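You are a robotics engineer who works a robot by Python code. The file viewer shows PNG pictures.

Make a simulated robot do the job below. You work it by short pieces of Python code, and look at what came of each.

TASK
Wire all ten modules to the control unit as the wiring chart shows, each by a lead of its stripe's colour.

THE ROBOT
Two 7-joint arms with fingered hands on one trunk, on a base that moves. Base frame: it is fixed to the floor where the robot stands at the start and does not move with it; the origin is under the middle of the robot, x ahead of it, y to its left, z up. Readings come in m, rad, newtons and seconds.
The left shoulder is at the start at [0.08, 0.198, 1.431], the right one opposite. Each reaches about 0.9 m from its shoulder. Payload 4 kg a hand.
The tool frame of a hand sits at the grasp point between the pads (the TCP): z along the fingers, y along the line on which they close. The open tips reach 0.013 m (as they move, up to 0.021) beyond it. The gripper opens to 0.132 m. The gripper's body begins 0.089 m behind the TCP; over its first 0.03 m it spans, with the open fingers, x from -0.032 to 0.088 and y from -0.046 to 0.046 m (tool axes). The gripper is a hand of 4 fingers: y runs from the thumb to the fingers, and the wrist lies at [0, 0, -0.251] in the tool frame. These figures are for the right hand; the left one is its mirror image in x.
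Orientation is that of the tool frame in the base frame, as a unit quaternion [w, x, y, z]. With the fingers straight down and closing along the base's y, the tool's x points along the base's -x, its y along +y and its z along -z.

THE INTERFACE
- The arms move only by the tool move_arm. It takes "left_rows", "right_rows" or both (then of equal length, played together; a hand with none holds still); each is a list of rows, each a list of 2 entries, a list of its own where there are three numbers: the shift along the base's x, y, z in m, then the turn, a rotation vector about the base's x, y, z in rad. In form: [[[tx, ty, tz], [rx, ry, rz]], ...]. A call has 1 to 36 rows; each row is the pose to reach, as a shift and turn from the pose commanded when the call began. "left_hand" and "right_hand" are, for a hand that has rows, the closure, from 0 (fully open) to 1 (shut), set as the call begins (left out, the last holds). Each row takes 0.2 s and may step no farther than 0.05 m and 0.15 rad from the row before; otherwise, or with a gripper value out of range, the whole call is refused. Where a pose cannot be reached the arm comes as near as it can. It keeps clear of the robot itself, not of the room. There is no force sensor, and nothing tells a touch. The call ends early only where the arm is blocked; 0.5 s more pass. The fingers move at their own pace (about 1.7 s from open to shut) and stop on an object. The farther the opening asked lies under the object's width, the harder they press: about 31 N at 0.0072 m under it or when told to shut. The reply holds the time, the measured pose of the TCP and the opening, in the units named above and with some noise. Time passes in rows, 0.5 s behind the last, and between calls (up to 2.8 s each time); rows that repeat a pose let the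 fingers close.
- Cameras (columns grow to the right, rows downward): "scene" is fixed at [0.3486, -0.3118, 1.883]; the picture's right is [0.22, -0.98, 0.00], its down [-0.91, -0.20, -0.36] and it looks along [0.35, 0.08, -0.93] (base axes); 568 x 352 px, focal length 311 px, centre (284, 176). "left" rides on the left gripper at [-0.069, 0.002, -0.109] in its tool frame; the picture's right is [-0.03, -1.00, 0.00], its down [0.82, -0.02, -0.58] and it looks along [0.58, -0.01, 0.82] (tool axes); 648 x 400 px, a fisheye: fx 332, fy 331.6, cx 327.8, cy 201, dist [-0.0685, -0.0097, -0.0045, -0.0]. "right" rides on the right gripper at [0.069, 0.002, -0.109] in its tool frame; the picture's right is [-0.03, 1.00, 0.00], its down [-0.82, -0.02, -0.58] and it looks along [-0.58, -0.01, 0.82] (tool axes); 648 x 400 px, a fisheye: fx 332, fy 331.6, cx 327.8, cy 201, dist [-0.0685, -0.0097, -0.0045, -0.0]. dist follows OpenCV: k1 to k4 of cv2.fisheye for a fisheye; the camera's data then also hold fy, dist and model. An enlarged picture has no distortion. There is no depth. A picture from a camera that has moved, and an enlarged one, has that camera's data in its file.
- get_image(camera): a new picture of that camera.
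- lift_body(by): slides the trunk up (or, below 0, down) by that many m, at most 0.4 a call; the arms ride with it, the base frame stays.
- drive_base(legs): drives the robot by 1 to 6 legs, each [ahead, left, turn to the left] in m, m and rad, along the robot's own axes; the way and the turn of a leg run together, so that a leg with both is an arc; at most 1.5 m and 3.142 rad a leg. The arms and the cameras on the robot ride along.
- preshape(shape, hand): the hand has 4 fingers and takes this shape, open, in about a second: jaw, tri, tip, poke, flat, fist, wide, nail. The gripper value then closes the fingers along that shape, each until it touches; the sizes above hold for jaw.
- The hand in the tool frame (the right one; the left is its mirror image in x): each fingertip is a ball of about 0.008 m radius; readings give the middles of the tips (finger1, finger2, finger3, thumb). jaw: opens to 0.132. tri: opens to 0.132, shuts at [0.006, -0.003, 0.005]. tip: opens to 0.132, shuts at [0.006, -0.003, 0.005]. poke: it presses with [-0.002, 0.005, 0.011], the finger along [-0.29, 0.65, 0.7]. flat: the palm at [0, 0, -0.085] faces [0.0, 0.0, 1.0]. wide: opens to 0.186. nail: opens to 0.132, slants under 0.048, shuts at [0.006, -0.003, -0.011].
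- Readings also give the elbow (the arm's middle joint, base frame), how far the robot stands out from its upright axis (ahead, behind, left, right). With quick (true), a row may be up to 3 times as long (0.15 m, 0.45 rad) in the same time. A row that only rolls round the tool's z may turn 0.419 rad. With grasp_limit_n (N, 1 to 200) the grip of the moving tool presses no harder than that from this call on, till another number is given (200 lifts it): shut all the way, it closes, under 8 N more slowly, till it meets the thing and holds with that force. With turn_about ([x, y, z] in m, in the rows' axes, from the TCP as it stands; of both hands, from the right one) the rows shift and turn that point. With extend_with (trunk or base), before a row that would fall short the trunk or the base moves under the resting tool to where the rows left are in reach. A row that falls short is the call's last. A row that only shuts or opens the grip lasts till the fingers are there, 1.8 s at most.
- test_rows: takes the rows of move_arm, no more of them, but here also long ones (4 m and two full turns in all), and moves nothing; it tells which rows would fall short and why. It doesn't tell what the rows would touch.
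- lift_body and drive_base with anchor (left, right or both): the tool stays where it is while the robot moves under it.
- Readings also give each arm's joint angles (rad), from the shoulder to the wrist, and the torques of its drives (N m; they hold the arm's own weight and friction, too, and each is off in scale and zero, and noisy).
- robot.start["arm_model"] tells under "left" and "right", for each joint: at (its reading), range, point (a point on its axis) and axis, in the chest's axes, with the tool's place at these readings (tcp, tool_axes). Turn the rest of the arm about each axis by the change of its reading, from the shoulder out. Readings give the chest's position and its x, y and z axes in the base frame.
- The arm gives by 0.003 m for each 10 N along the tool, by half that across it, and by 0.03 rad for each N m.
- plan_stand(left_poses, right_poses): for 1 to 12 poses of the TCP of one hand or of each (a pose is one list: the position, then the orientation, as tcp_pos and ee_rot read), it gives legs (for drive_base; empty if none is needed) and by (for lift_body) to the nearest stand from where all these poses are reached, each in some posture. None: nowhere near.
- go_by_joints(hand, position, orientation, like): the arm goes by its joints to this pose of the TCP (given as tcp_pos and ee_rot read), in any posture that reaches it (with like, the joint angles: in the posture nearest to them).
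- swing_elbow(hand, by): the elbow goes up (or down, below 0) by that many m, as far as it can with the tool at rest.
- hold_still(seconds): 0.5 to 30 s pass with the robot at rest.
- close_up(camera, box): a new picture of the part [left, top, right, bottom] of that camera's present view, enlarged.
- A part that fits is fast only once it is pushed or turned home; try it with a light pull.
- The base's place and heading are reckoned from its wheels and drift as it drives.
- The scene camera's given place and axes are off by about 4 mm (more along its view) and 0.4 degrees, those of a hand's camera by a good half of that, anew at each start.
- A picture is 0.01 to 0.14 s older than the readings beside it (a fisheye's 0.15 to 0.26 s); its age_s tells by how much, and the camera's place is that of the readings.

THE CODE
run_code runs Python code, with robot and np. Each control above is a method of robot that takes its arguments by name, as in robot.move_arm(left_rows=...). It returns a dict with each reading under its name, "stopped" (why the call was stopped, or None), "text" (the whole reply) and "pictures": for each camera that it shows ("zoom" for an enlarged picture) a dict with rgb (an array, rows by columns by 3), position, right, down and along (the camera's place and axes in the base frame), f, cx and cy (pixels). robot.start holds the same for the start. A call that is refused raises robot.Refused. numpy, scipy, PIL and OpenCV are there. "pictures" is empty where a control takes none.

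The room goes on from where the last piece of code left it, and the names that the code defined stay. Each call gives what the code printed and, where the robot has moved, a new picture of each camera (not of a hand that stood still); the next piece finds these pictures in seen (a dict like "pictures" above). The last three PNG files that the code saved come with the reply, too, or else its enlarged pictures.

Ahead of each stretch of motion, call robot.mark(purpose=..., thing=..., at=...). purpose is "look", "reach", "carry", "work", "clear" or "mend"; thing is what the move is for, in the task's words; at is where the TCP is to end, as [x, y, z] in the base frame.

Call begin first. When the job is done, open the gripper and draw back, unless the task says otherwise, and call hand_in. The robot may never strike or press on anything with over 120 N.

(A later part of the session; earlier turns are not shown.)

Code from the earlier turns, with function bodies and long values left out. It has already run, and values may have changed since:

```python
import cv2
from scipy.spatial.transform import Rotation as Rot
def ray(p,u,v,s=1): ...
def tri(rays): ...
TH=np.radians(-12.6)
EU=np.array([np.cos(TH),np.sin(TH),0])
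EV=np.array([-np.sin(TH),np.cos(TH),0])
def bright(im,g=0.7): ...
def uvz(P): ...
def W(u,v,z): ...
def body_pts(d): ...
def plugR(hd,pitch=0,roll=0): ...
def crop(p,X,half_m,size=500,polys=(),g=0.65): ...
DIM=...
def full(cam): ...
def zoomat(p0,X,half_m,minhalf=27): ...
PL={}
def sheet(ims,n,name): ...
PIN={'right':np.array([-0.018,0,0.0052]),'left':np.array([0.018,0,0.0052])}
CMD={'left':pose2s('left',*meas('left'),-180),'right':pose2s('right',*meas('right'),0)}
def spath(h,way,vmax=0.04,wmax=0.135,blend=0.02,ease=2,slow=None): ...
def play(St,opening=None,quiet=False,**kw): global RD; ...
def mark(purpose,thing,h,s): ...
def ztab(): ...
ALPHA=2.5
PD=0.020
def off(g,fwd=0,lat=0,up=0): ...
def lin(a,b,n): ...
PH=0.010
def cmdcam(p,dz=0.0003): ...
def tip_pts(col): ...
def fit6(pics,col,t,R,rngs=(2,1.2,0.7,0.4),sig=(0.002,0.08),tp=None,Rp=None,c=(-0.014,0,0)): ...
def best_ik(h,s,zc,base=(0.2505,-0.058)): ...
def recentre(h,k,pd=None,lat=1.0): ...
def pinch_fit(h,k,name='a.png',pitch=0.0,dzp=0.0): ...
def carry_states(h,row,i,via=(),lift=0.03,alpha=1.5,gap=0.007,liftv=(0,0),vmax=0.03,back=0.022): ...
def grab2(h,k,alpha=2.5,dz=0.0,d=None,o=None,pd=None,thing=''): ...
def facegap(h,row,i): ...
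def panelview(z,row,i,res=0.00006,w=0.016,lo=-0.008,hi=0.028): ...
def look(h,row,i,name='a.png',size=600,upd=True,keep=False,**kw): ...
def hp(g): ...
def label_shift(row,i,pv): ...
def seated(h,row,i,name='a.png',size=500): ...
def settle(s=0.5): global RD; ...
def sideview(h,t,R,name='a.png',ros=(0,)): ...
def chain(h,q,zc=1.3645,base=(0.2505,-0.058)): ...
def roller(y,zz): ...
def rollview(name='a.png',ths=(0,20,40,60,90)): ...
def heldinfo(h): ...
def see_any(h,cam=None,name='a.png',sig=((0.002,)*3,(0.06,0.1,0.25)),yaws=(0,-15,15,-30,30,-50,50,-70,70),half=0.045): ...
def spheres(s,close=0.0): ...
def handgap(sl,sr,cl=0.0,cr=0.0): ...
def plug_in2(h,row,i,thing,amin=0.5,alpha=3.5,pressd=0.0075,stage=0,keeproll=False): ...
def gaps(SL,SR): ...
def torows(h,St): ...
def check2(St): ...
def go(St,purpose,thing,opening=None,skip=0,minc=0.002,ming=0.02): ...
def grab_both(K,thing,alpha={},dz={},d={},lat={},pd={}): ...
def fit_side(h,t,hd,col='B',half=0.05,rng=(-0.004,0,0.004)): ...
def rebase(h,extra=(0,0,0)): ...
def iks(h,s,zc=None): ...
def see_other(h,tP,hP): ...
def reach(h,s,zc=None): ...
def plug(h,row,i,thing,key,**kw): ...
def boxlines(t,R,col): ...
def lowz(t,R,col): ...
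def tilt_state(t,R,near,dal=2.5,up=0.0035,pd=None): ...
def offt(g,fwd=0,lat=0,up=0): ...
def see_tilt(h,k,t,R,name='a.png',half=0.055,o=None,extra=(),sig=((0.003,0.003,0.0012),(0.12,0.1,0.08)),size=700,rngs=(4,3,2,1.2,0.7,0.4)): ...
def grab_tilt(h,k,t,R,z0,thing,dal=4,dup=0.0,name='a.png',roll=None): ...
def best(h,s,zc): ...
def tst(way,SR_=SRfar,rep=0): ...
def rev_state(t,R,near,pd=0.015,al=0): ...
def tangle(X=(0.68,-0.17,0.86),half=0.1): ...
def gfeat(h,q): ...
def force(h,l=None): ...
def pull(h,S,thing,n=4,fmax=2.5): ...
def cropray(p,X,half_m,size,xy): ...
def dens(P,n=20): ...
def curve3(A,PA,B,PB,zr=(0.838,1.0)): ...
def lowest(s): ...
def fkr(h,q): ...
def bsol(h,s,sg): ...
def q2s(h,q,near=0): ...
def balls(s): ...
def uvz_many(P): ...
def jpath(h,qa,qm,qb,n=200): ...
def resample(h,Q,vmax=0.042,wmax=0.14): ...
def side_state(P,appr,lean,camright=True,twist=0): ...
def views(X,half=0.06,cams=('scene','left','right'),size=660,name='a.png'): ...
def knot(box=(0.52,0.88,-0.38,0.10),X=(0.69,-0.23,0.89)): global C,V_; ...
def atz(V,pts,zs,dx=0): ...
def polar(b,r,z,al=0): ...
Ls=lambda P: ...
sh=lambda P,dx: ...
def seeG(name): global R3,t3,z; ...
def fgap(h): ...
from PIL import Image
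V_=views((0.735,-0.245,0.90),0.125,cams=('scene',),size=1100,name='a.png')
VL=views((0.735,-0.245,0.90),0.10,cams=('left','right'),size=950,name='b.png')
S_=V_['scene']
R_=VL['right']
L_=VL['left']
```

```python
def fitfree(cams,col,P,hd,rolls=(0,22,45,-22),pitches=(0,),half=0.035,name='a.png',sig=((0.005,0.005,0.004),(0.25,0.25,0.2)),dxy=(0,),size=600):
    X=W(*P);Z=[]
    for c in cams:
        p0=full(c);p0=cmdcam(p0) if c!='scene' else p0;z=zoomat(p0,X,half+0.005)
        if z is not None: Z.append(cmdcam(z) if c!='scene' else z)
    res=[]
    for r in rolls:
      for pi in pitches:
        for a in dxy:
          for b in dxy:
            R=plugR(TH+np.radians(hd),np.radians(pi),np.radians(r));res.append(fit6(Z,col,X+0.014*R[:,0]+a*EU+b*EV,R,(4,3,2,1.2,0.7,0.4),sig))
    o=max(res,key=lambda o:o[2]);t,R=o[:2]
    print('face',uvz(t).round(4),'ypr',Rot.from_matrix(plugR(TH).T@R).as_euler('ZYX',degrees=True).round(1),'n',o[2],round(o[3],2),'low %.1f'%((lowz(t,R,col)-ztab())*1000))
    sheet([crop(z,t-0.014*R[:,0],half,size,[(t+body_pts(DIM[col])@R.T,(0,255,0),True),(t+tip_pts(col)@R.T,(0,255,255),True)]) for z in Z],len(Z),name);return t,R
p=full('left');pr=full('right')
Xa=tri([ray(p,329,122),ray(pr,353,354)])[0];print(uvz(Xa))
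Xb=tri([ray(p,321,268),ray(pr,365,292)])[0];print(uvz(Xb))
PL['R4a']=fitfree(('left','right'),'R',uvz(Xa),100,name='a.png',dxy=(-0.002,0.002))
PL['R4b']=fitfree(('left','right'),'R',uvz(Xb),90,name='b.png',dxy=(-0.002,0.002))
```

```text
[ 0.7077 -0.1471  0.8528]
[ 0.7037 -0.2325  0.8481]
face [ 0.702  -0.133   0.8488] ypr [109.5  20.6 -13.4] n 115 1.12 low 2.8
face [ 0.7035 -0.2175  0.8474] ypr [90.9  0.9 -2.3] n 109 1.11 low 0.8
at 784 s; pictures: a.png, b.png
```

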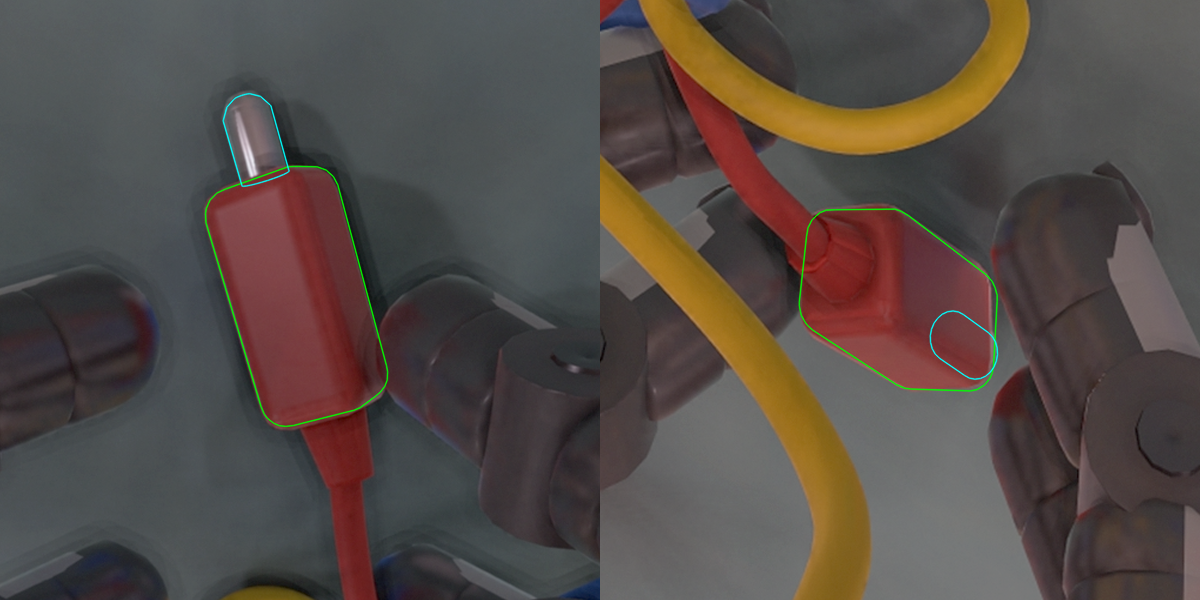

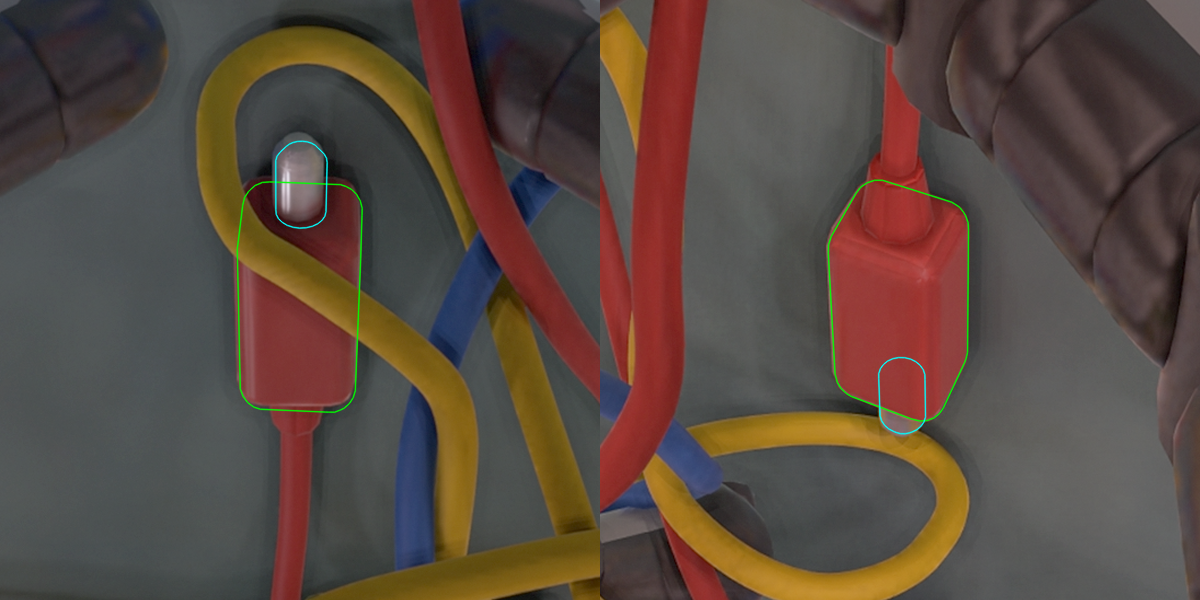

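```python
gL=np.array([0.7055,-0.145,0.8535,-78,0,0])
SL=spath('left',[CMD['left']+[0.002,0.02,0.002,4,0,0],gL],vmax=0.008,ease=0)
SR=spath('right',[[0.675,-0.315,0.883,62,0,-16],[0.652,-0.278,0.885,15,0,0]],vmax=0.012,ease=1)
print(len(SL),len(SR),gaps(SL,SR),min(lowest(s) for s in SL))
go({'left':SL,'right':SR},'mend','red lead hooked round the GPS cord',{'left':0.028})
print(force('right'),force('left'))
V_=views((0.70,-0.22,0.88),0.11,size=660,name='a.png')
```

```text
6 11 0.0593 0.8450000000000001
left t=788.4 [ 0.7059 -0.1465  0.8529] [-78.   -0.1  -0.1] err mm [ 0.4 -1.5 -0.6] deg [-0.  -0.1 -0.1] w=27.4 q [-0.55  0.32  0.6   0.65  2.53  1.91  0.15]
right t=788.4 [ 0.6517 -0.2788  0.8852] [14.7  0.   0.1] err mm [-0.3 -0.8  0.2] deg [-0.3  0.   0.1] w=0.0 q [ 0.08 -0.3   0.83  1.32  2.27  2.34  0.36]
[-0.   0.4 -0.4] [0.1 0.  1. ]
at 790 s; pictures: scene, right, left, a.png
```

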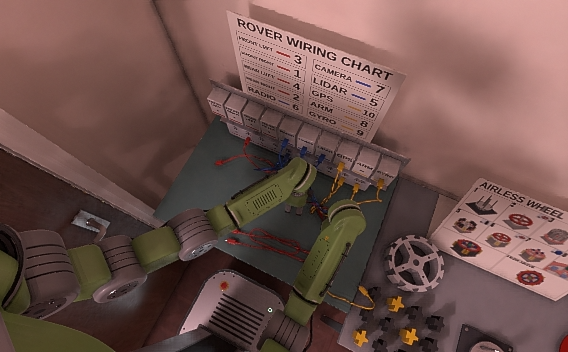

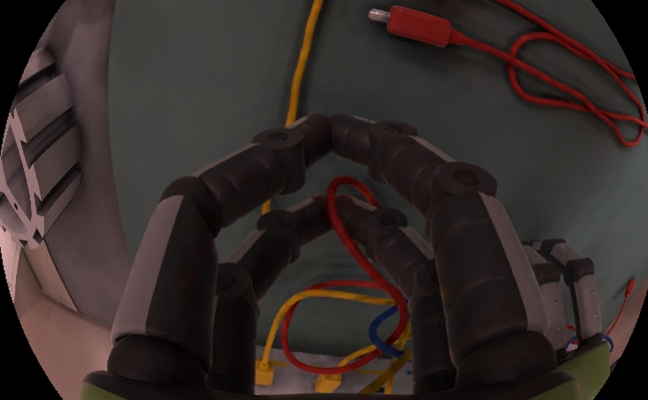

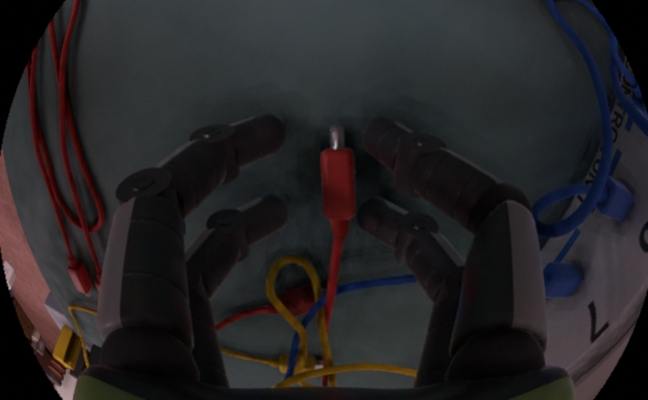

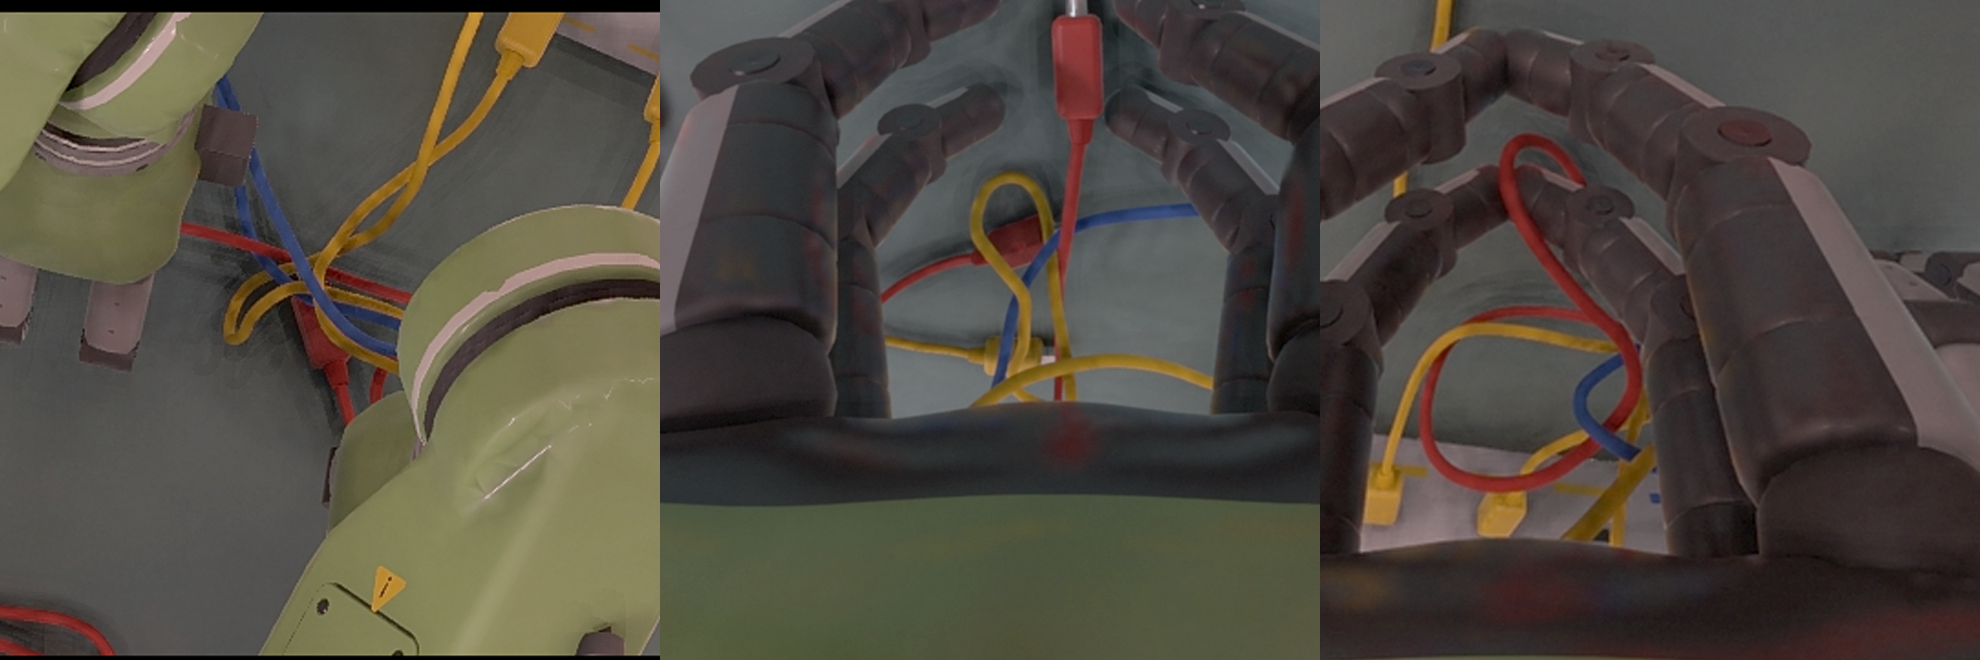

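```python
p=full('left');o,d=ray(p,338,185);X=o+d*(0.8466-o[2])/d[2];print(uvz(X))
PL['R4a']=fitfree(('left',),'R',uvz(X),100,rolls=(0,),name='a.png',dxy=(-0.002,0.002),sig=((0.005,0.005,0.002),(0.15,0.15,0.2)))
g=rev_state(*PL['R4a'],-78,pd=0.014);g[2]+=0.0015;print(g,CMD['left'])
```

```text
[ 0.7086 -0.1337  0.8466]
face [ 0.7051 -0.1201  0.8434] ypr [106.4  13.3   1. ] n 80 0.38 low -2.4
[  0.7089  -0.1332   0.8511 -73.5692   0.       0.    ] [  0.7055  -0.145    0.8535 -78.       0.       0.    ]
at 792 s; pictures: a.png
```

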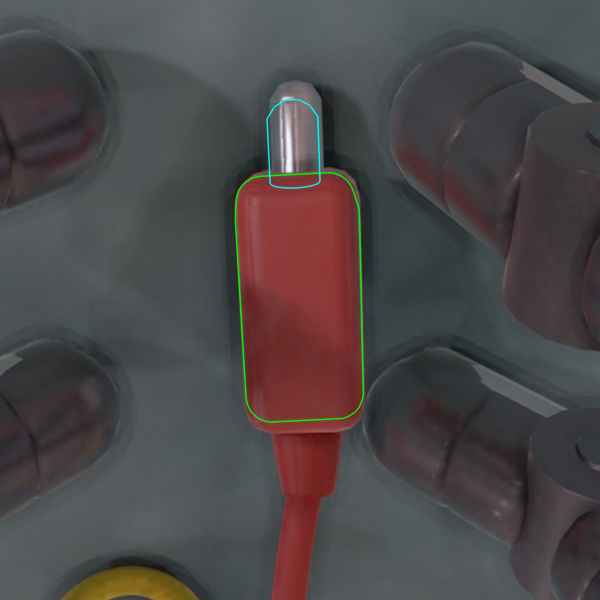

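```python
g=np.array([0.709,-0.1335,0.8515,-76,0,0])
mark('mend','red lead hooked round the GPS cord','left',g)
play({'left':np.array(lin(CMD['left'],g,3))},quiet=True)
play({'left':[g]*3},{'left':0.0063});print(fgap('left'))
S=spath('left',[g+[-0.002,0.01,0.012,0,0,0],[0.692,-0.045,0.88,-80,0,0]],vmax=0.012,ease=1)
print(len(S));pull('left',S,'red lead hooked round the GPS cord',n=5,fmax=3)
V_=views((0.71,-0.23,0.88),0.10,size=660,name='a.png')
```

```text
left t=798.5 [ 0.7083 -0.1336  0.8522] [-75.8   0.2  -0.2] err mm [-0.7 -0.1  0.7] deg [ 0.2  0.2 -0.2] w=12.9 q [-0.53  0.3   0.61  0.67  2.53  1.91  0.17]
(np.float64(21.6), np.float64(9.5))
9
[ 0.7   -0.086  0.871] [ 0.3 -0.1  0.4] [ 0.5 -0.1 -1.1]
[ 0.692 -0.045  0.88 ] [ 0.5 -0.3  0.5] [ 0.2 -0.  -0.7]
at 803 s; pictures: scene, left, a.png
```

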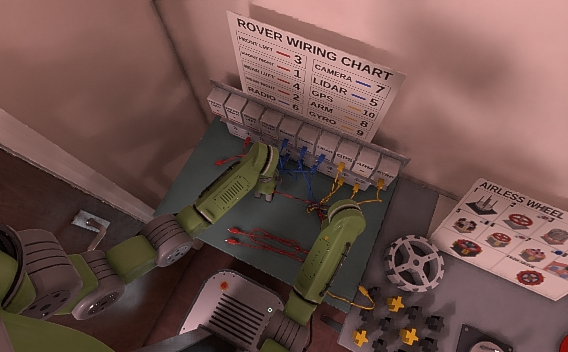

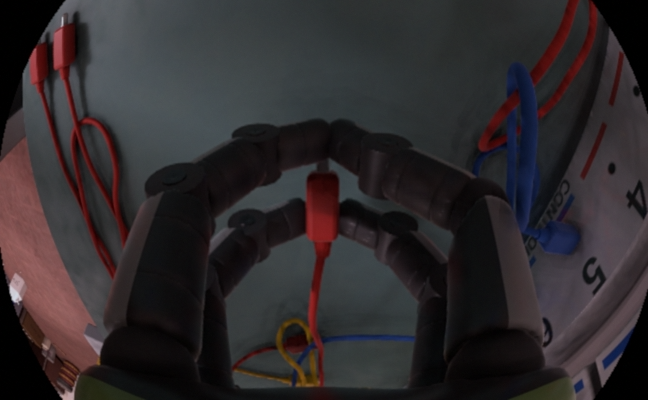

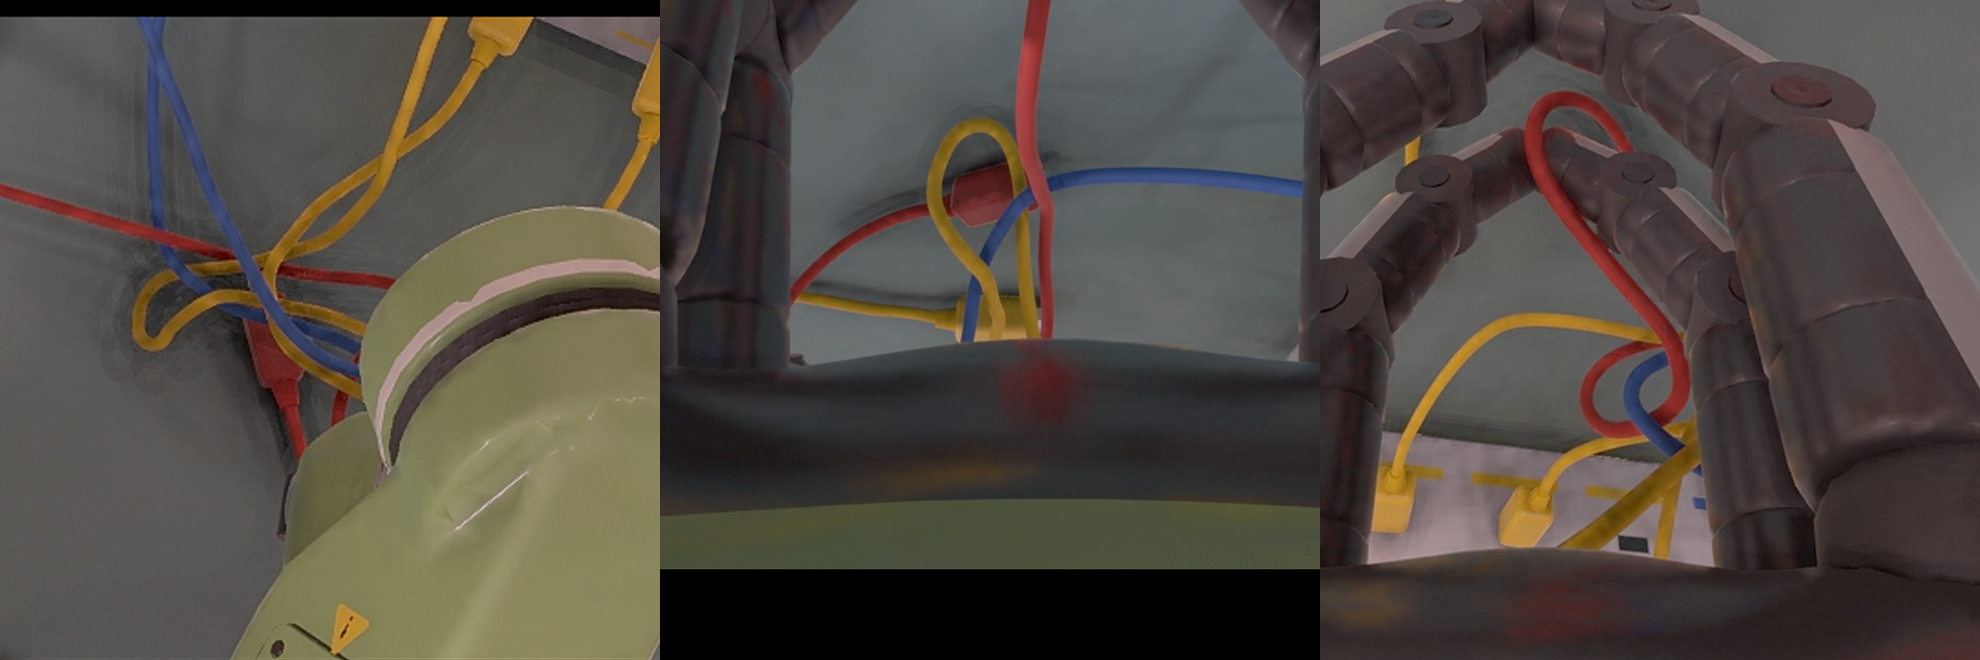

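```python
S=spath('left',[[0.68,0.015,0.885,-80,0,0]],vmax=0.012,ease=1)
print(len(S));pull('left',S,'red lead hooked round the GPS cord',n=4,fmax=2.5)
V_=views((0.70,-0.24,0.88),0.08,size=660,name='a.png')
```

```text
6
[ 0.684 -0.004  0.883] [0.3 0.2 0.5] [ 0.1 -0.1 -0.8]
[0.68  0.015 0.885] [0.2 0.2 1.1] [ 0.2 -0.1 -0.9]
at 809 s; pictures: scene, left, a.png
```

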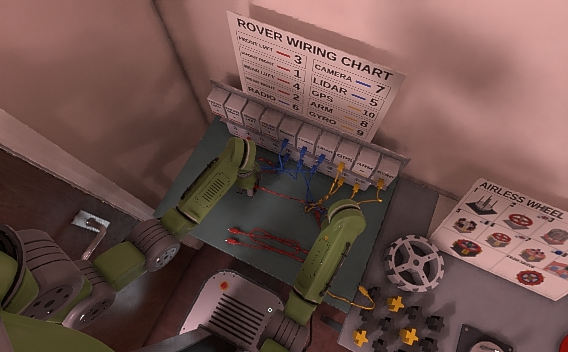

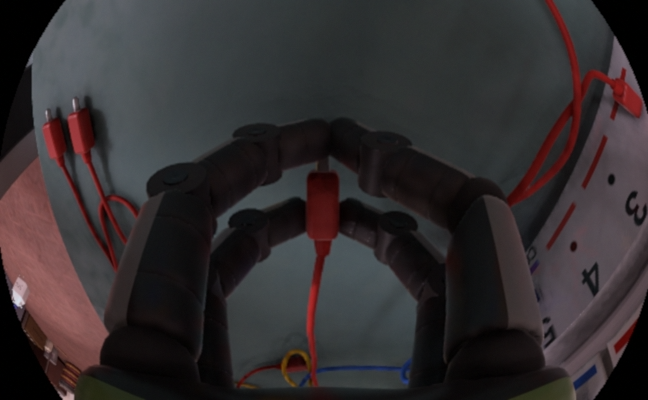

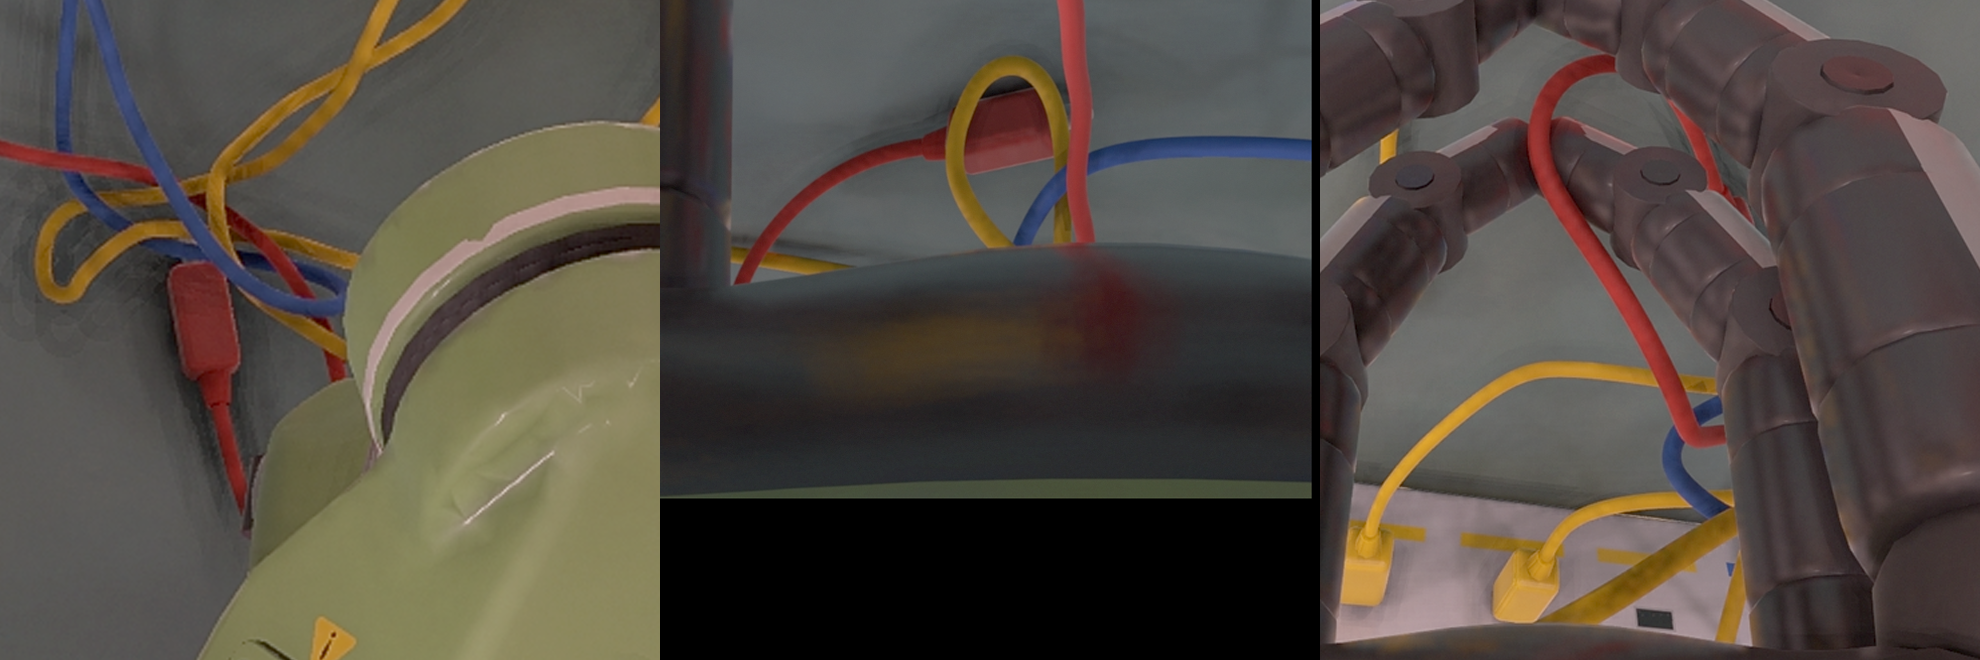

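```python
S=spath('left',[[0.673,0.068,0.89,-80,0,0]],vmax=0.012,ease=1)
print(len(S));pull('left',S,'red lead hooked round the GPS cord',n=3,fmax=2.5)
V_=views((0.675,-0.255,0.875),0.07,size=660,name='a.png')
```

```text
6
[0.676 0.042 0.888] [0.1 0.6 1.5] [-0.2 -0.3 -0.4]
[0.673 0.068 0.89 ] [-0.1  1.   0.9] [-0.5 -0.6 -0.2]
at 815 s; pictures: scene, left, a.png
```

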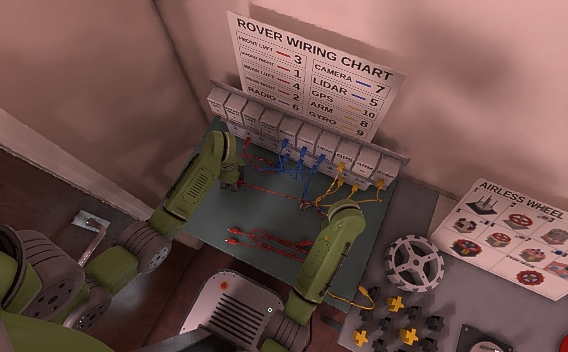

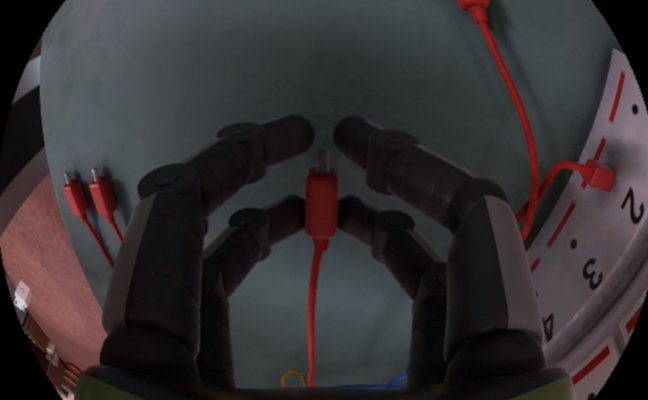

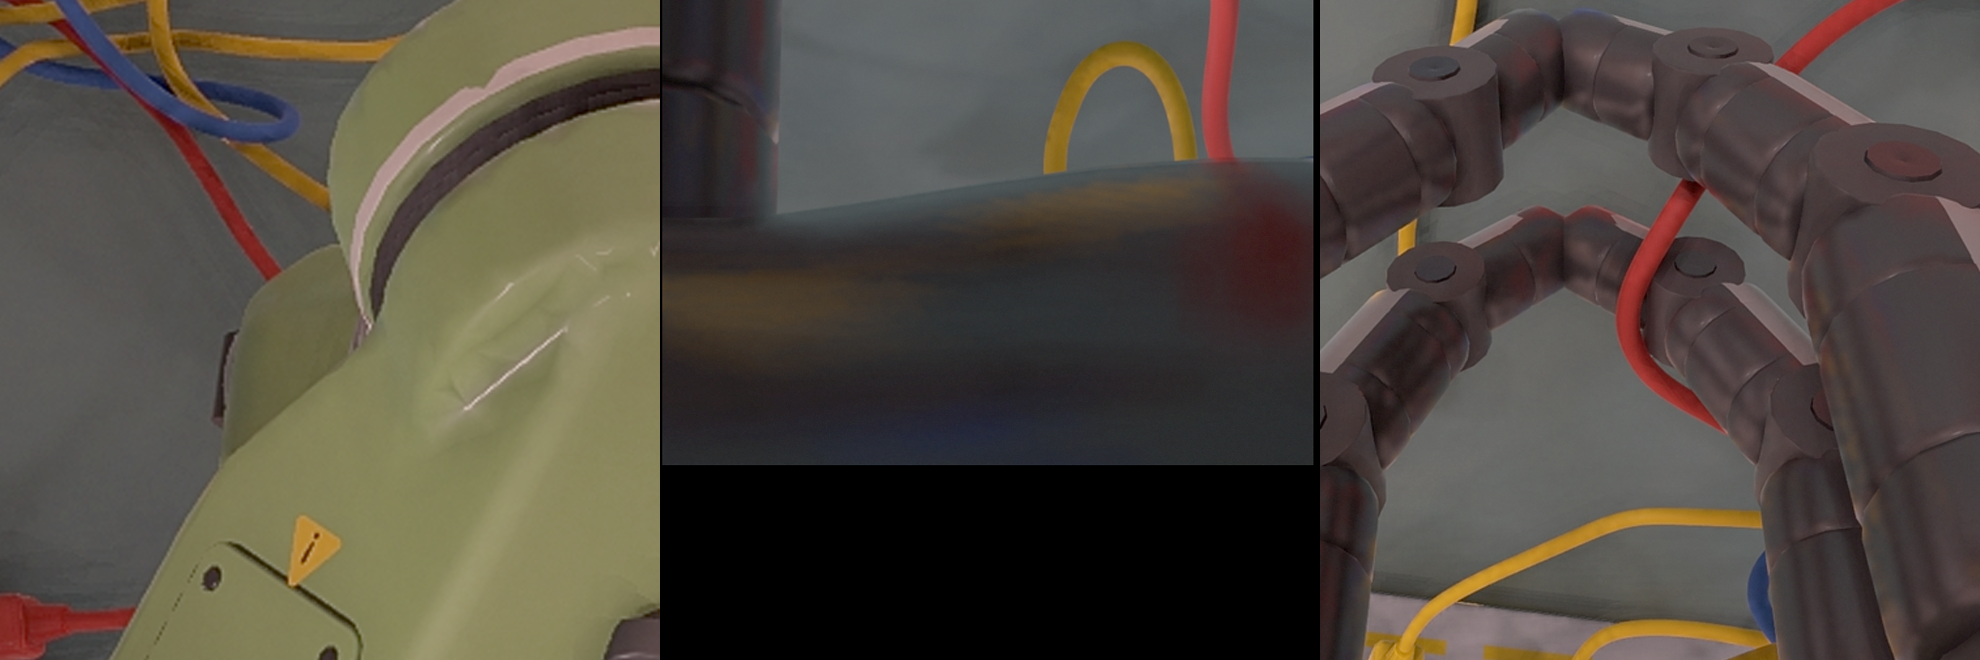

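```python
V_=views((0.68,-0.22,0.87),0.12,cams=('scene',),size=1000,name='a.png')
pr=full('right');Image.fromarray(cv2.resize(bright(pr['rgb'],0.65),None,fx=2,fy=2,interpolation=cv2.INTER_CUBIC)).save('b.png');print(fgap('left'))
```

```text
(np.float64(23.3), np.float64(22.3))
at 819 s; pictures: a.png, b.png
```

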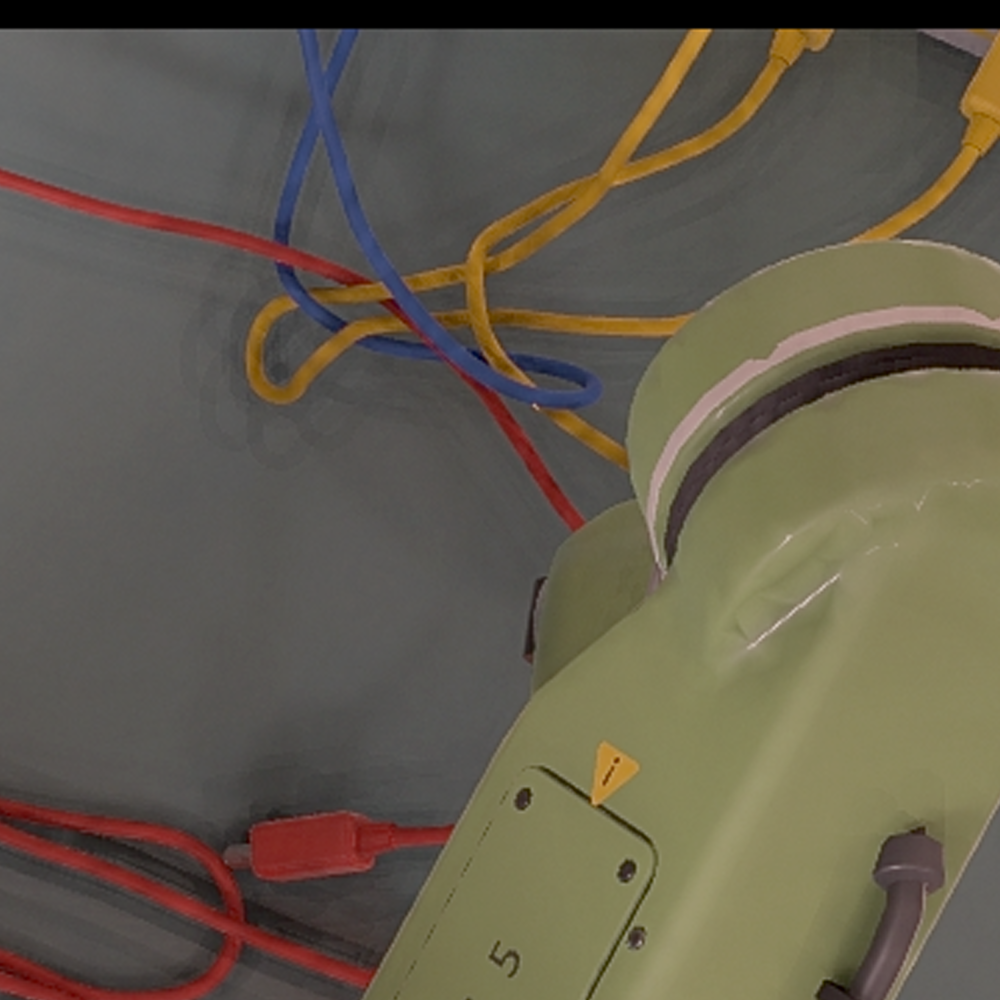

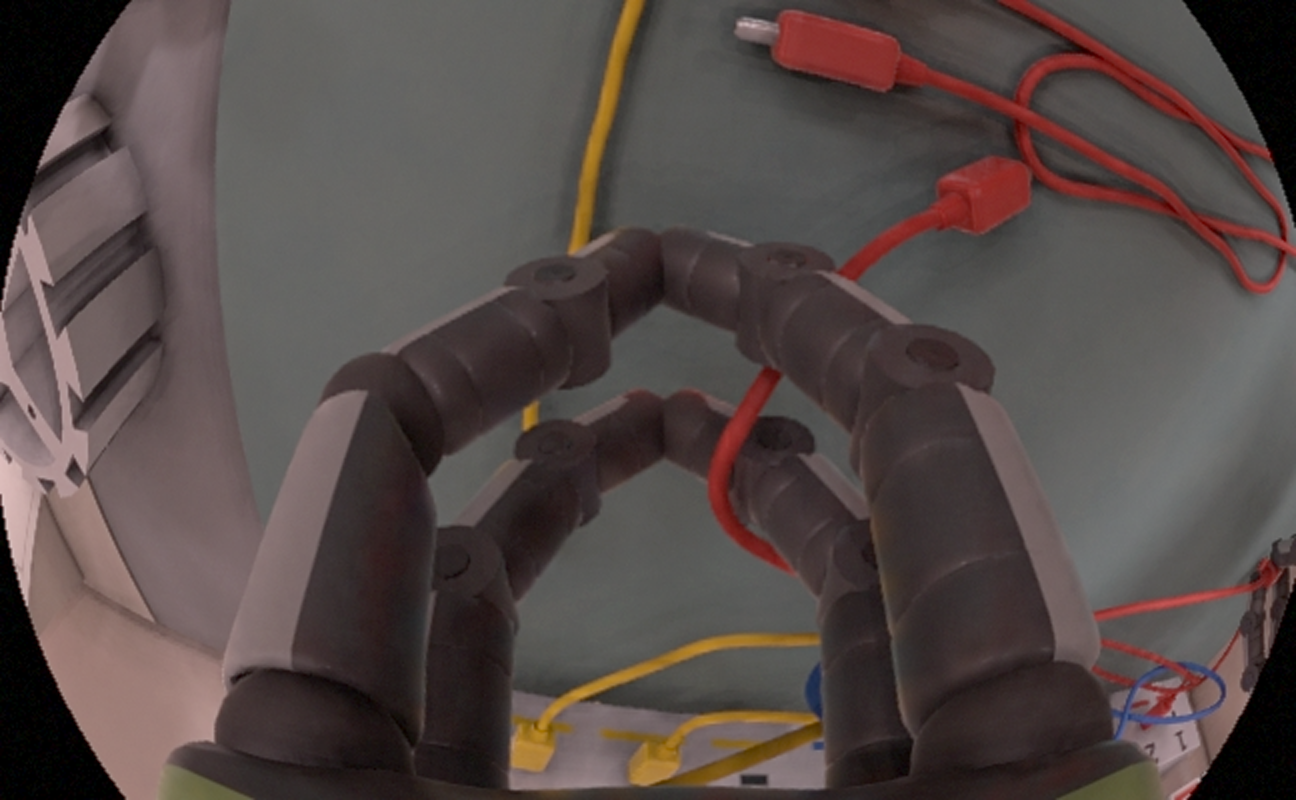

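```python
V_=views((0.715,-0.205,0.865),0.045,cams=('scene','left','right'),size=660,name='a.png');print(V_.keys())
```

```text
dict_keys(['scene', 'left', 'right'])
at 822 s; pictures: a.png
```

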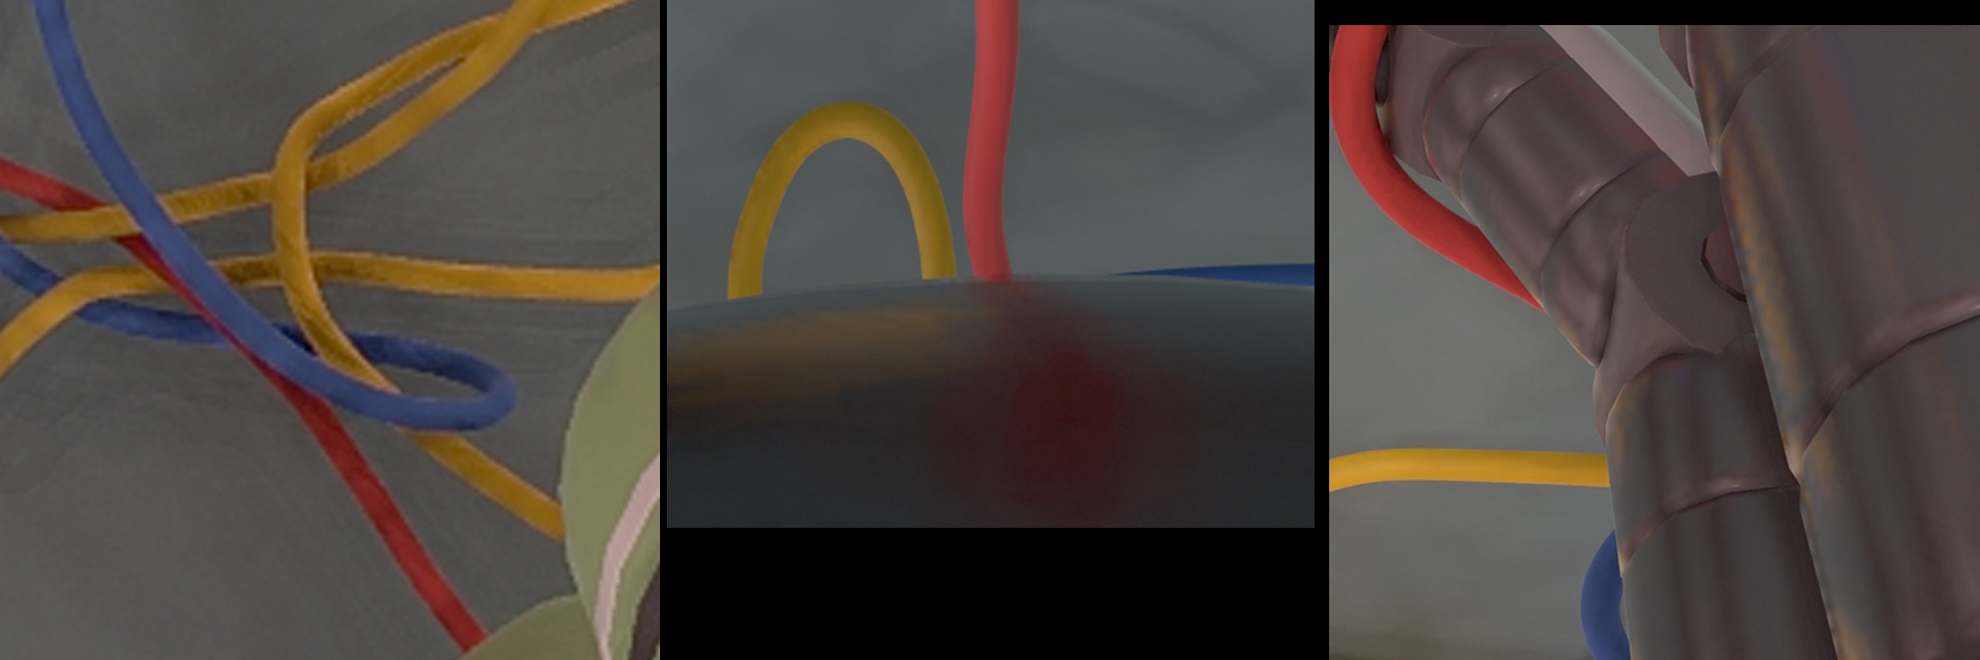

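```python
X=W(0.712,-0.187,0.865);p=full('scene');ims=[]
for k in range(5):
    z=zoomat(p,X,0.03);ims.append(crop(z,X,0.035,900,[]).astype(float))
Image.fromarray(np.mean(ims,0).astype(np.uint8)).save('a.png')
```

```text
at 826 s; pictures: a.png
```

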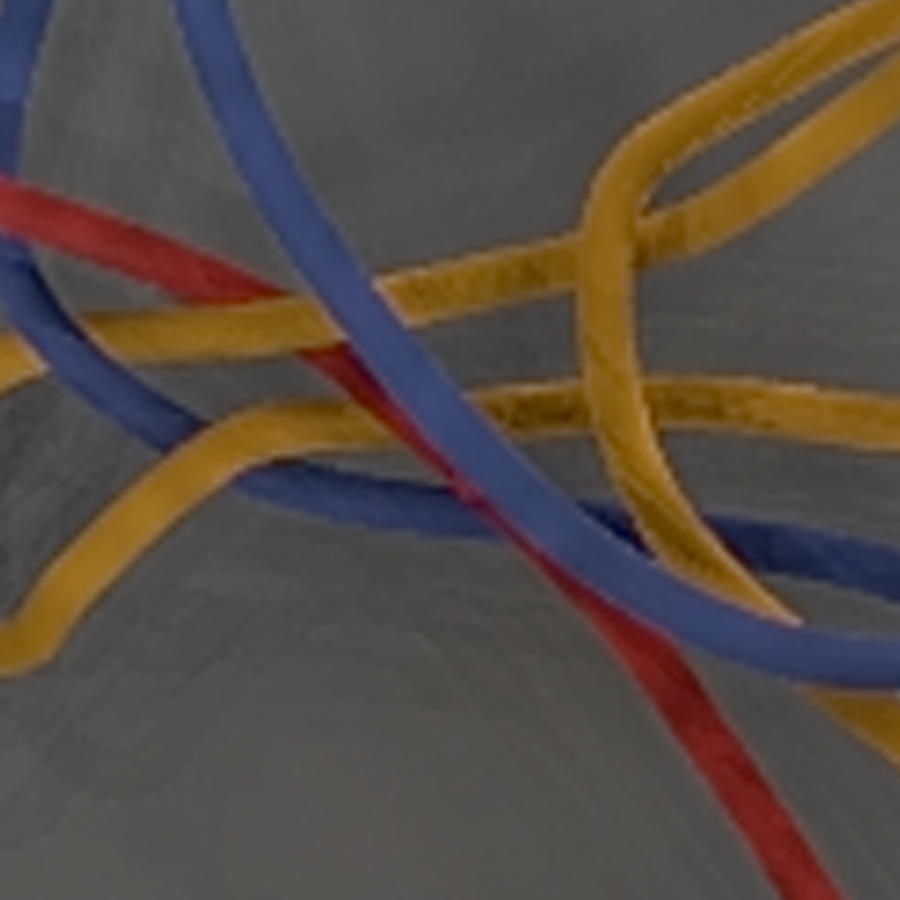

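```python
c=CMD['right']
SR=np.r_[[c,c],spath('right',[c+[0,0.004,0.004,0,0,0],c+[-0.004,0.008,0.03,0,0,0],[0.643,-0.265,0.93,18,0,0]],vmax=0.012,ease=1)]
go({'right':SR},'mend','red lead hooked round the GPS cord',{'right':0.03})
S=spath('left',[[0.632,0.142,0.93,-74,0,0]],vmax=0.013,ease=1)
print(len(S));pull('left',S,'red lead hooked round the GPS cord',n=4,fmax=3)
V_=views((0.675,-0.235,0.865),0.075,cams=('scene','right'),size=900,name='a.png')
```

```text
right t=831.4 [ 0.6425 -0.2665  0.9293] [17.6  0.1 -0. ] err mm [-0.5 -1.5 -0.7] deg [-0.4  0.1 -0. ] w=30.2 q [ 0.05 -0.39  1.    1.33  2.14  2.52  0.21]
8
[0.652 0.105 0.91 ] [-0.5  1.2  1.1] [-0.1 -0.3 -0.7]
[0.632 0.142 0.93 ] [ 1.3 -0.4 -0.7] [ 0.5  0.1 -0.8]
at 835 s; pictures: scene, right, left, a.png
```

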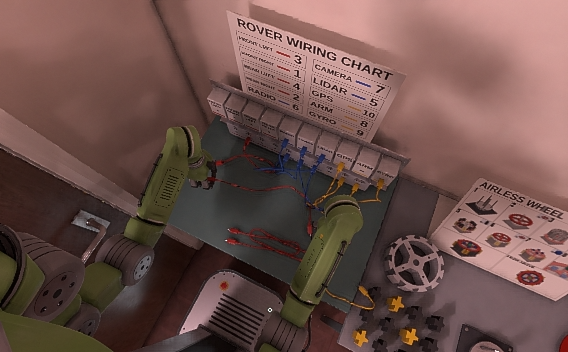

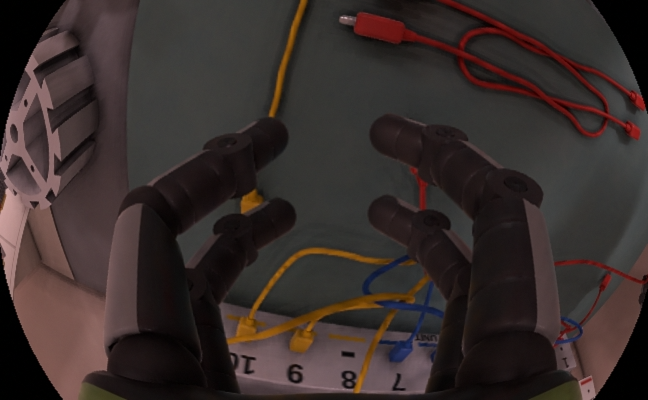

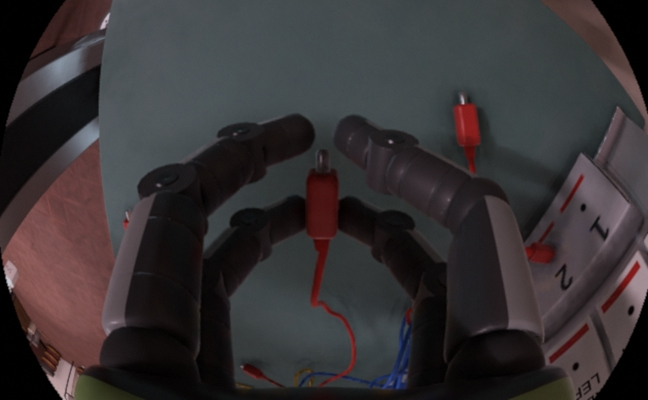

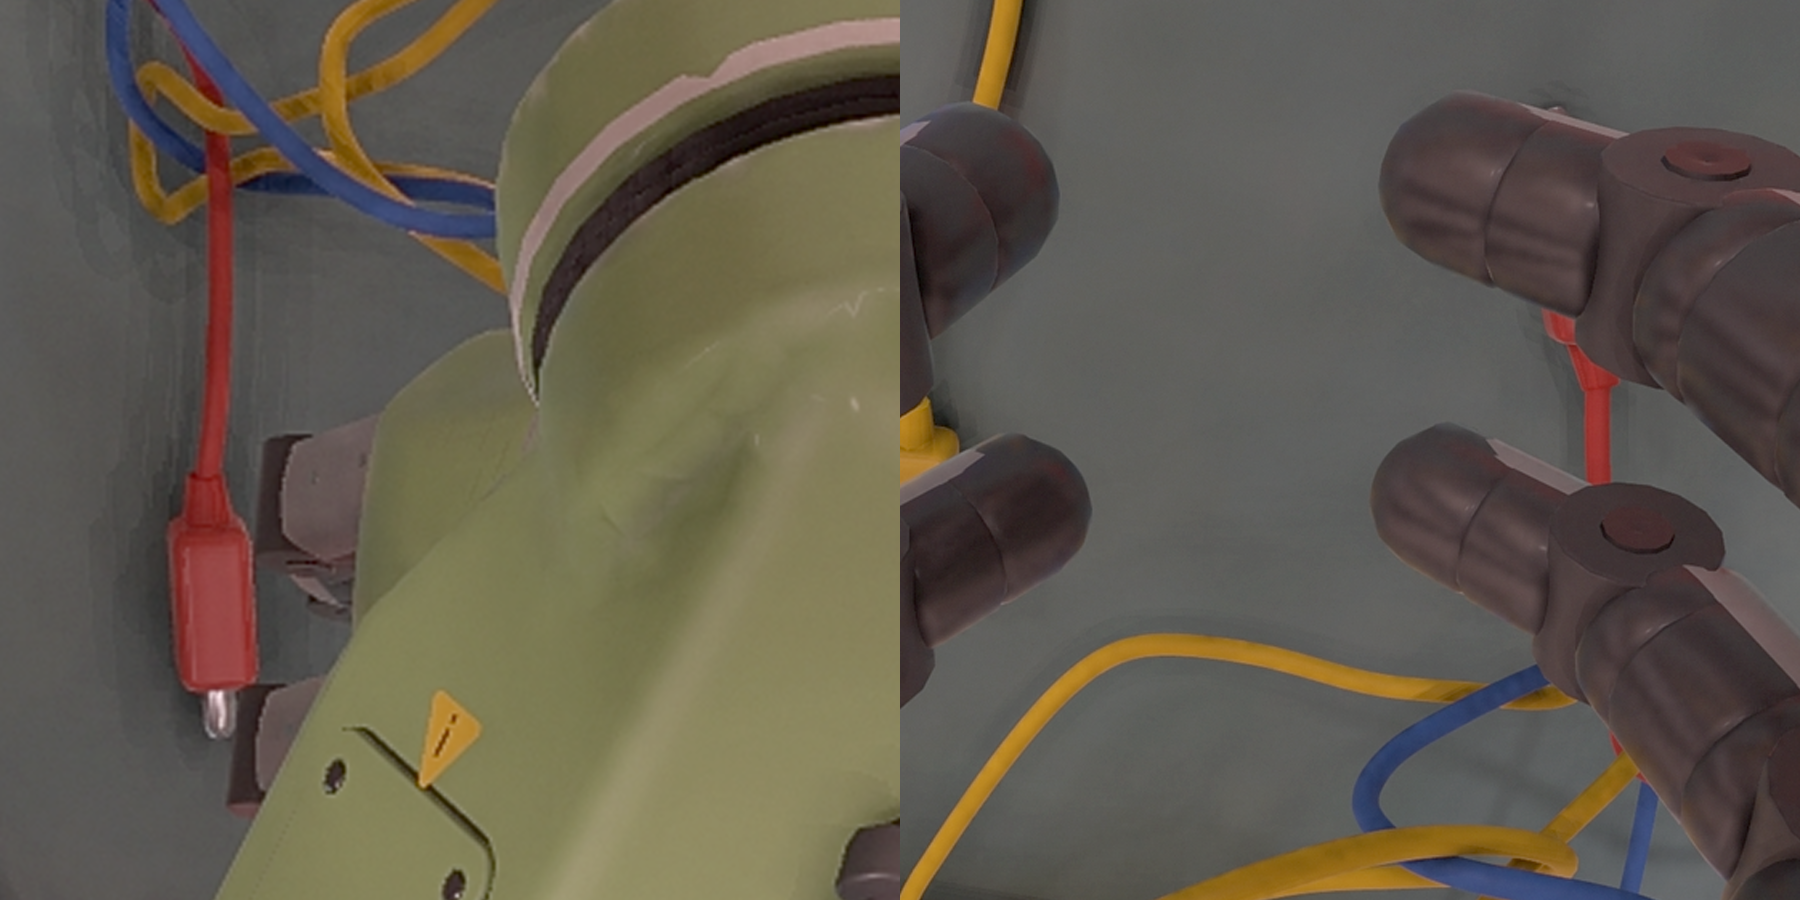

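```python
o,d=cropray(*V_['scene'],(212,610));X=o+d*(0.849-o[2])/d[2];print(uvz(X))
PL['R4b']=fitfree(('scene',),'R',uvz(X),-157,rolls=(0,),pitches=(0,-15),name='b.png',dxy=(-0.002,0.002),sig=((0.005,0.005,0.002),(0.15,0.15,0.2)))
g=rev_state(*PL['R4b'],20,pd=0.0065);print(g)
pre=off(g,-0.004,0,0.04)
go({'right':spath('right',[pre],vmax=0.02)},'mend','red lead hooked round the GPS cord',{'right':0.024})
settle()
V_=views((0.69,-0.205,0.865),0.06,cams=('scene','right'),size=900,name='a.png')
```

```text
[ 0.6368 -0.2099  0.849 ]
face [ 0.6263 -0.2159  0.8451] ypr [-151.4   15.8    0.1] n 73 1.71 low -0.5
[ 0.6318 -0.2129  0.8496 28.5772  0.      0.    ]
right t=836.7 [ 0.6278 -0.2162  0.8894] [28.6 -0.  -0.3] err mm [-0.5 -1.4 -0.2] deg [ 0.  -0.  -0.3] w=24.4 q [-0.09 -0.39  0.87  1.38  2.25  2.37  0.27]
at 837 s; pictures: scene, right, b.png, a.png
```

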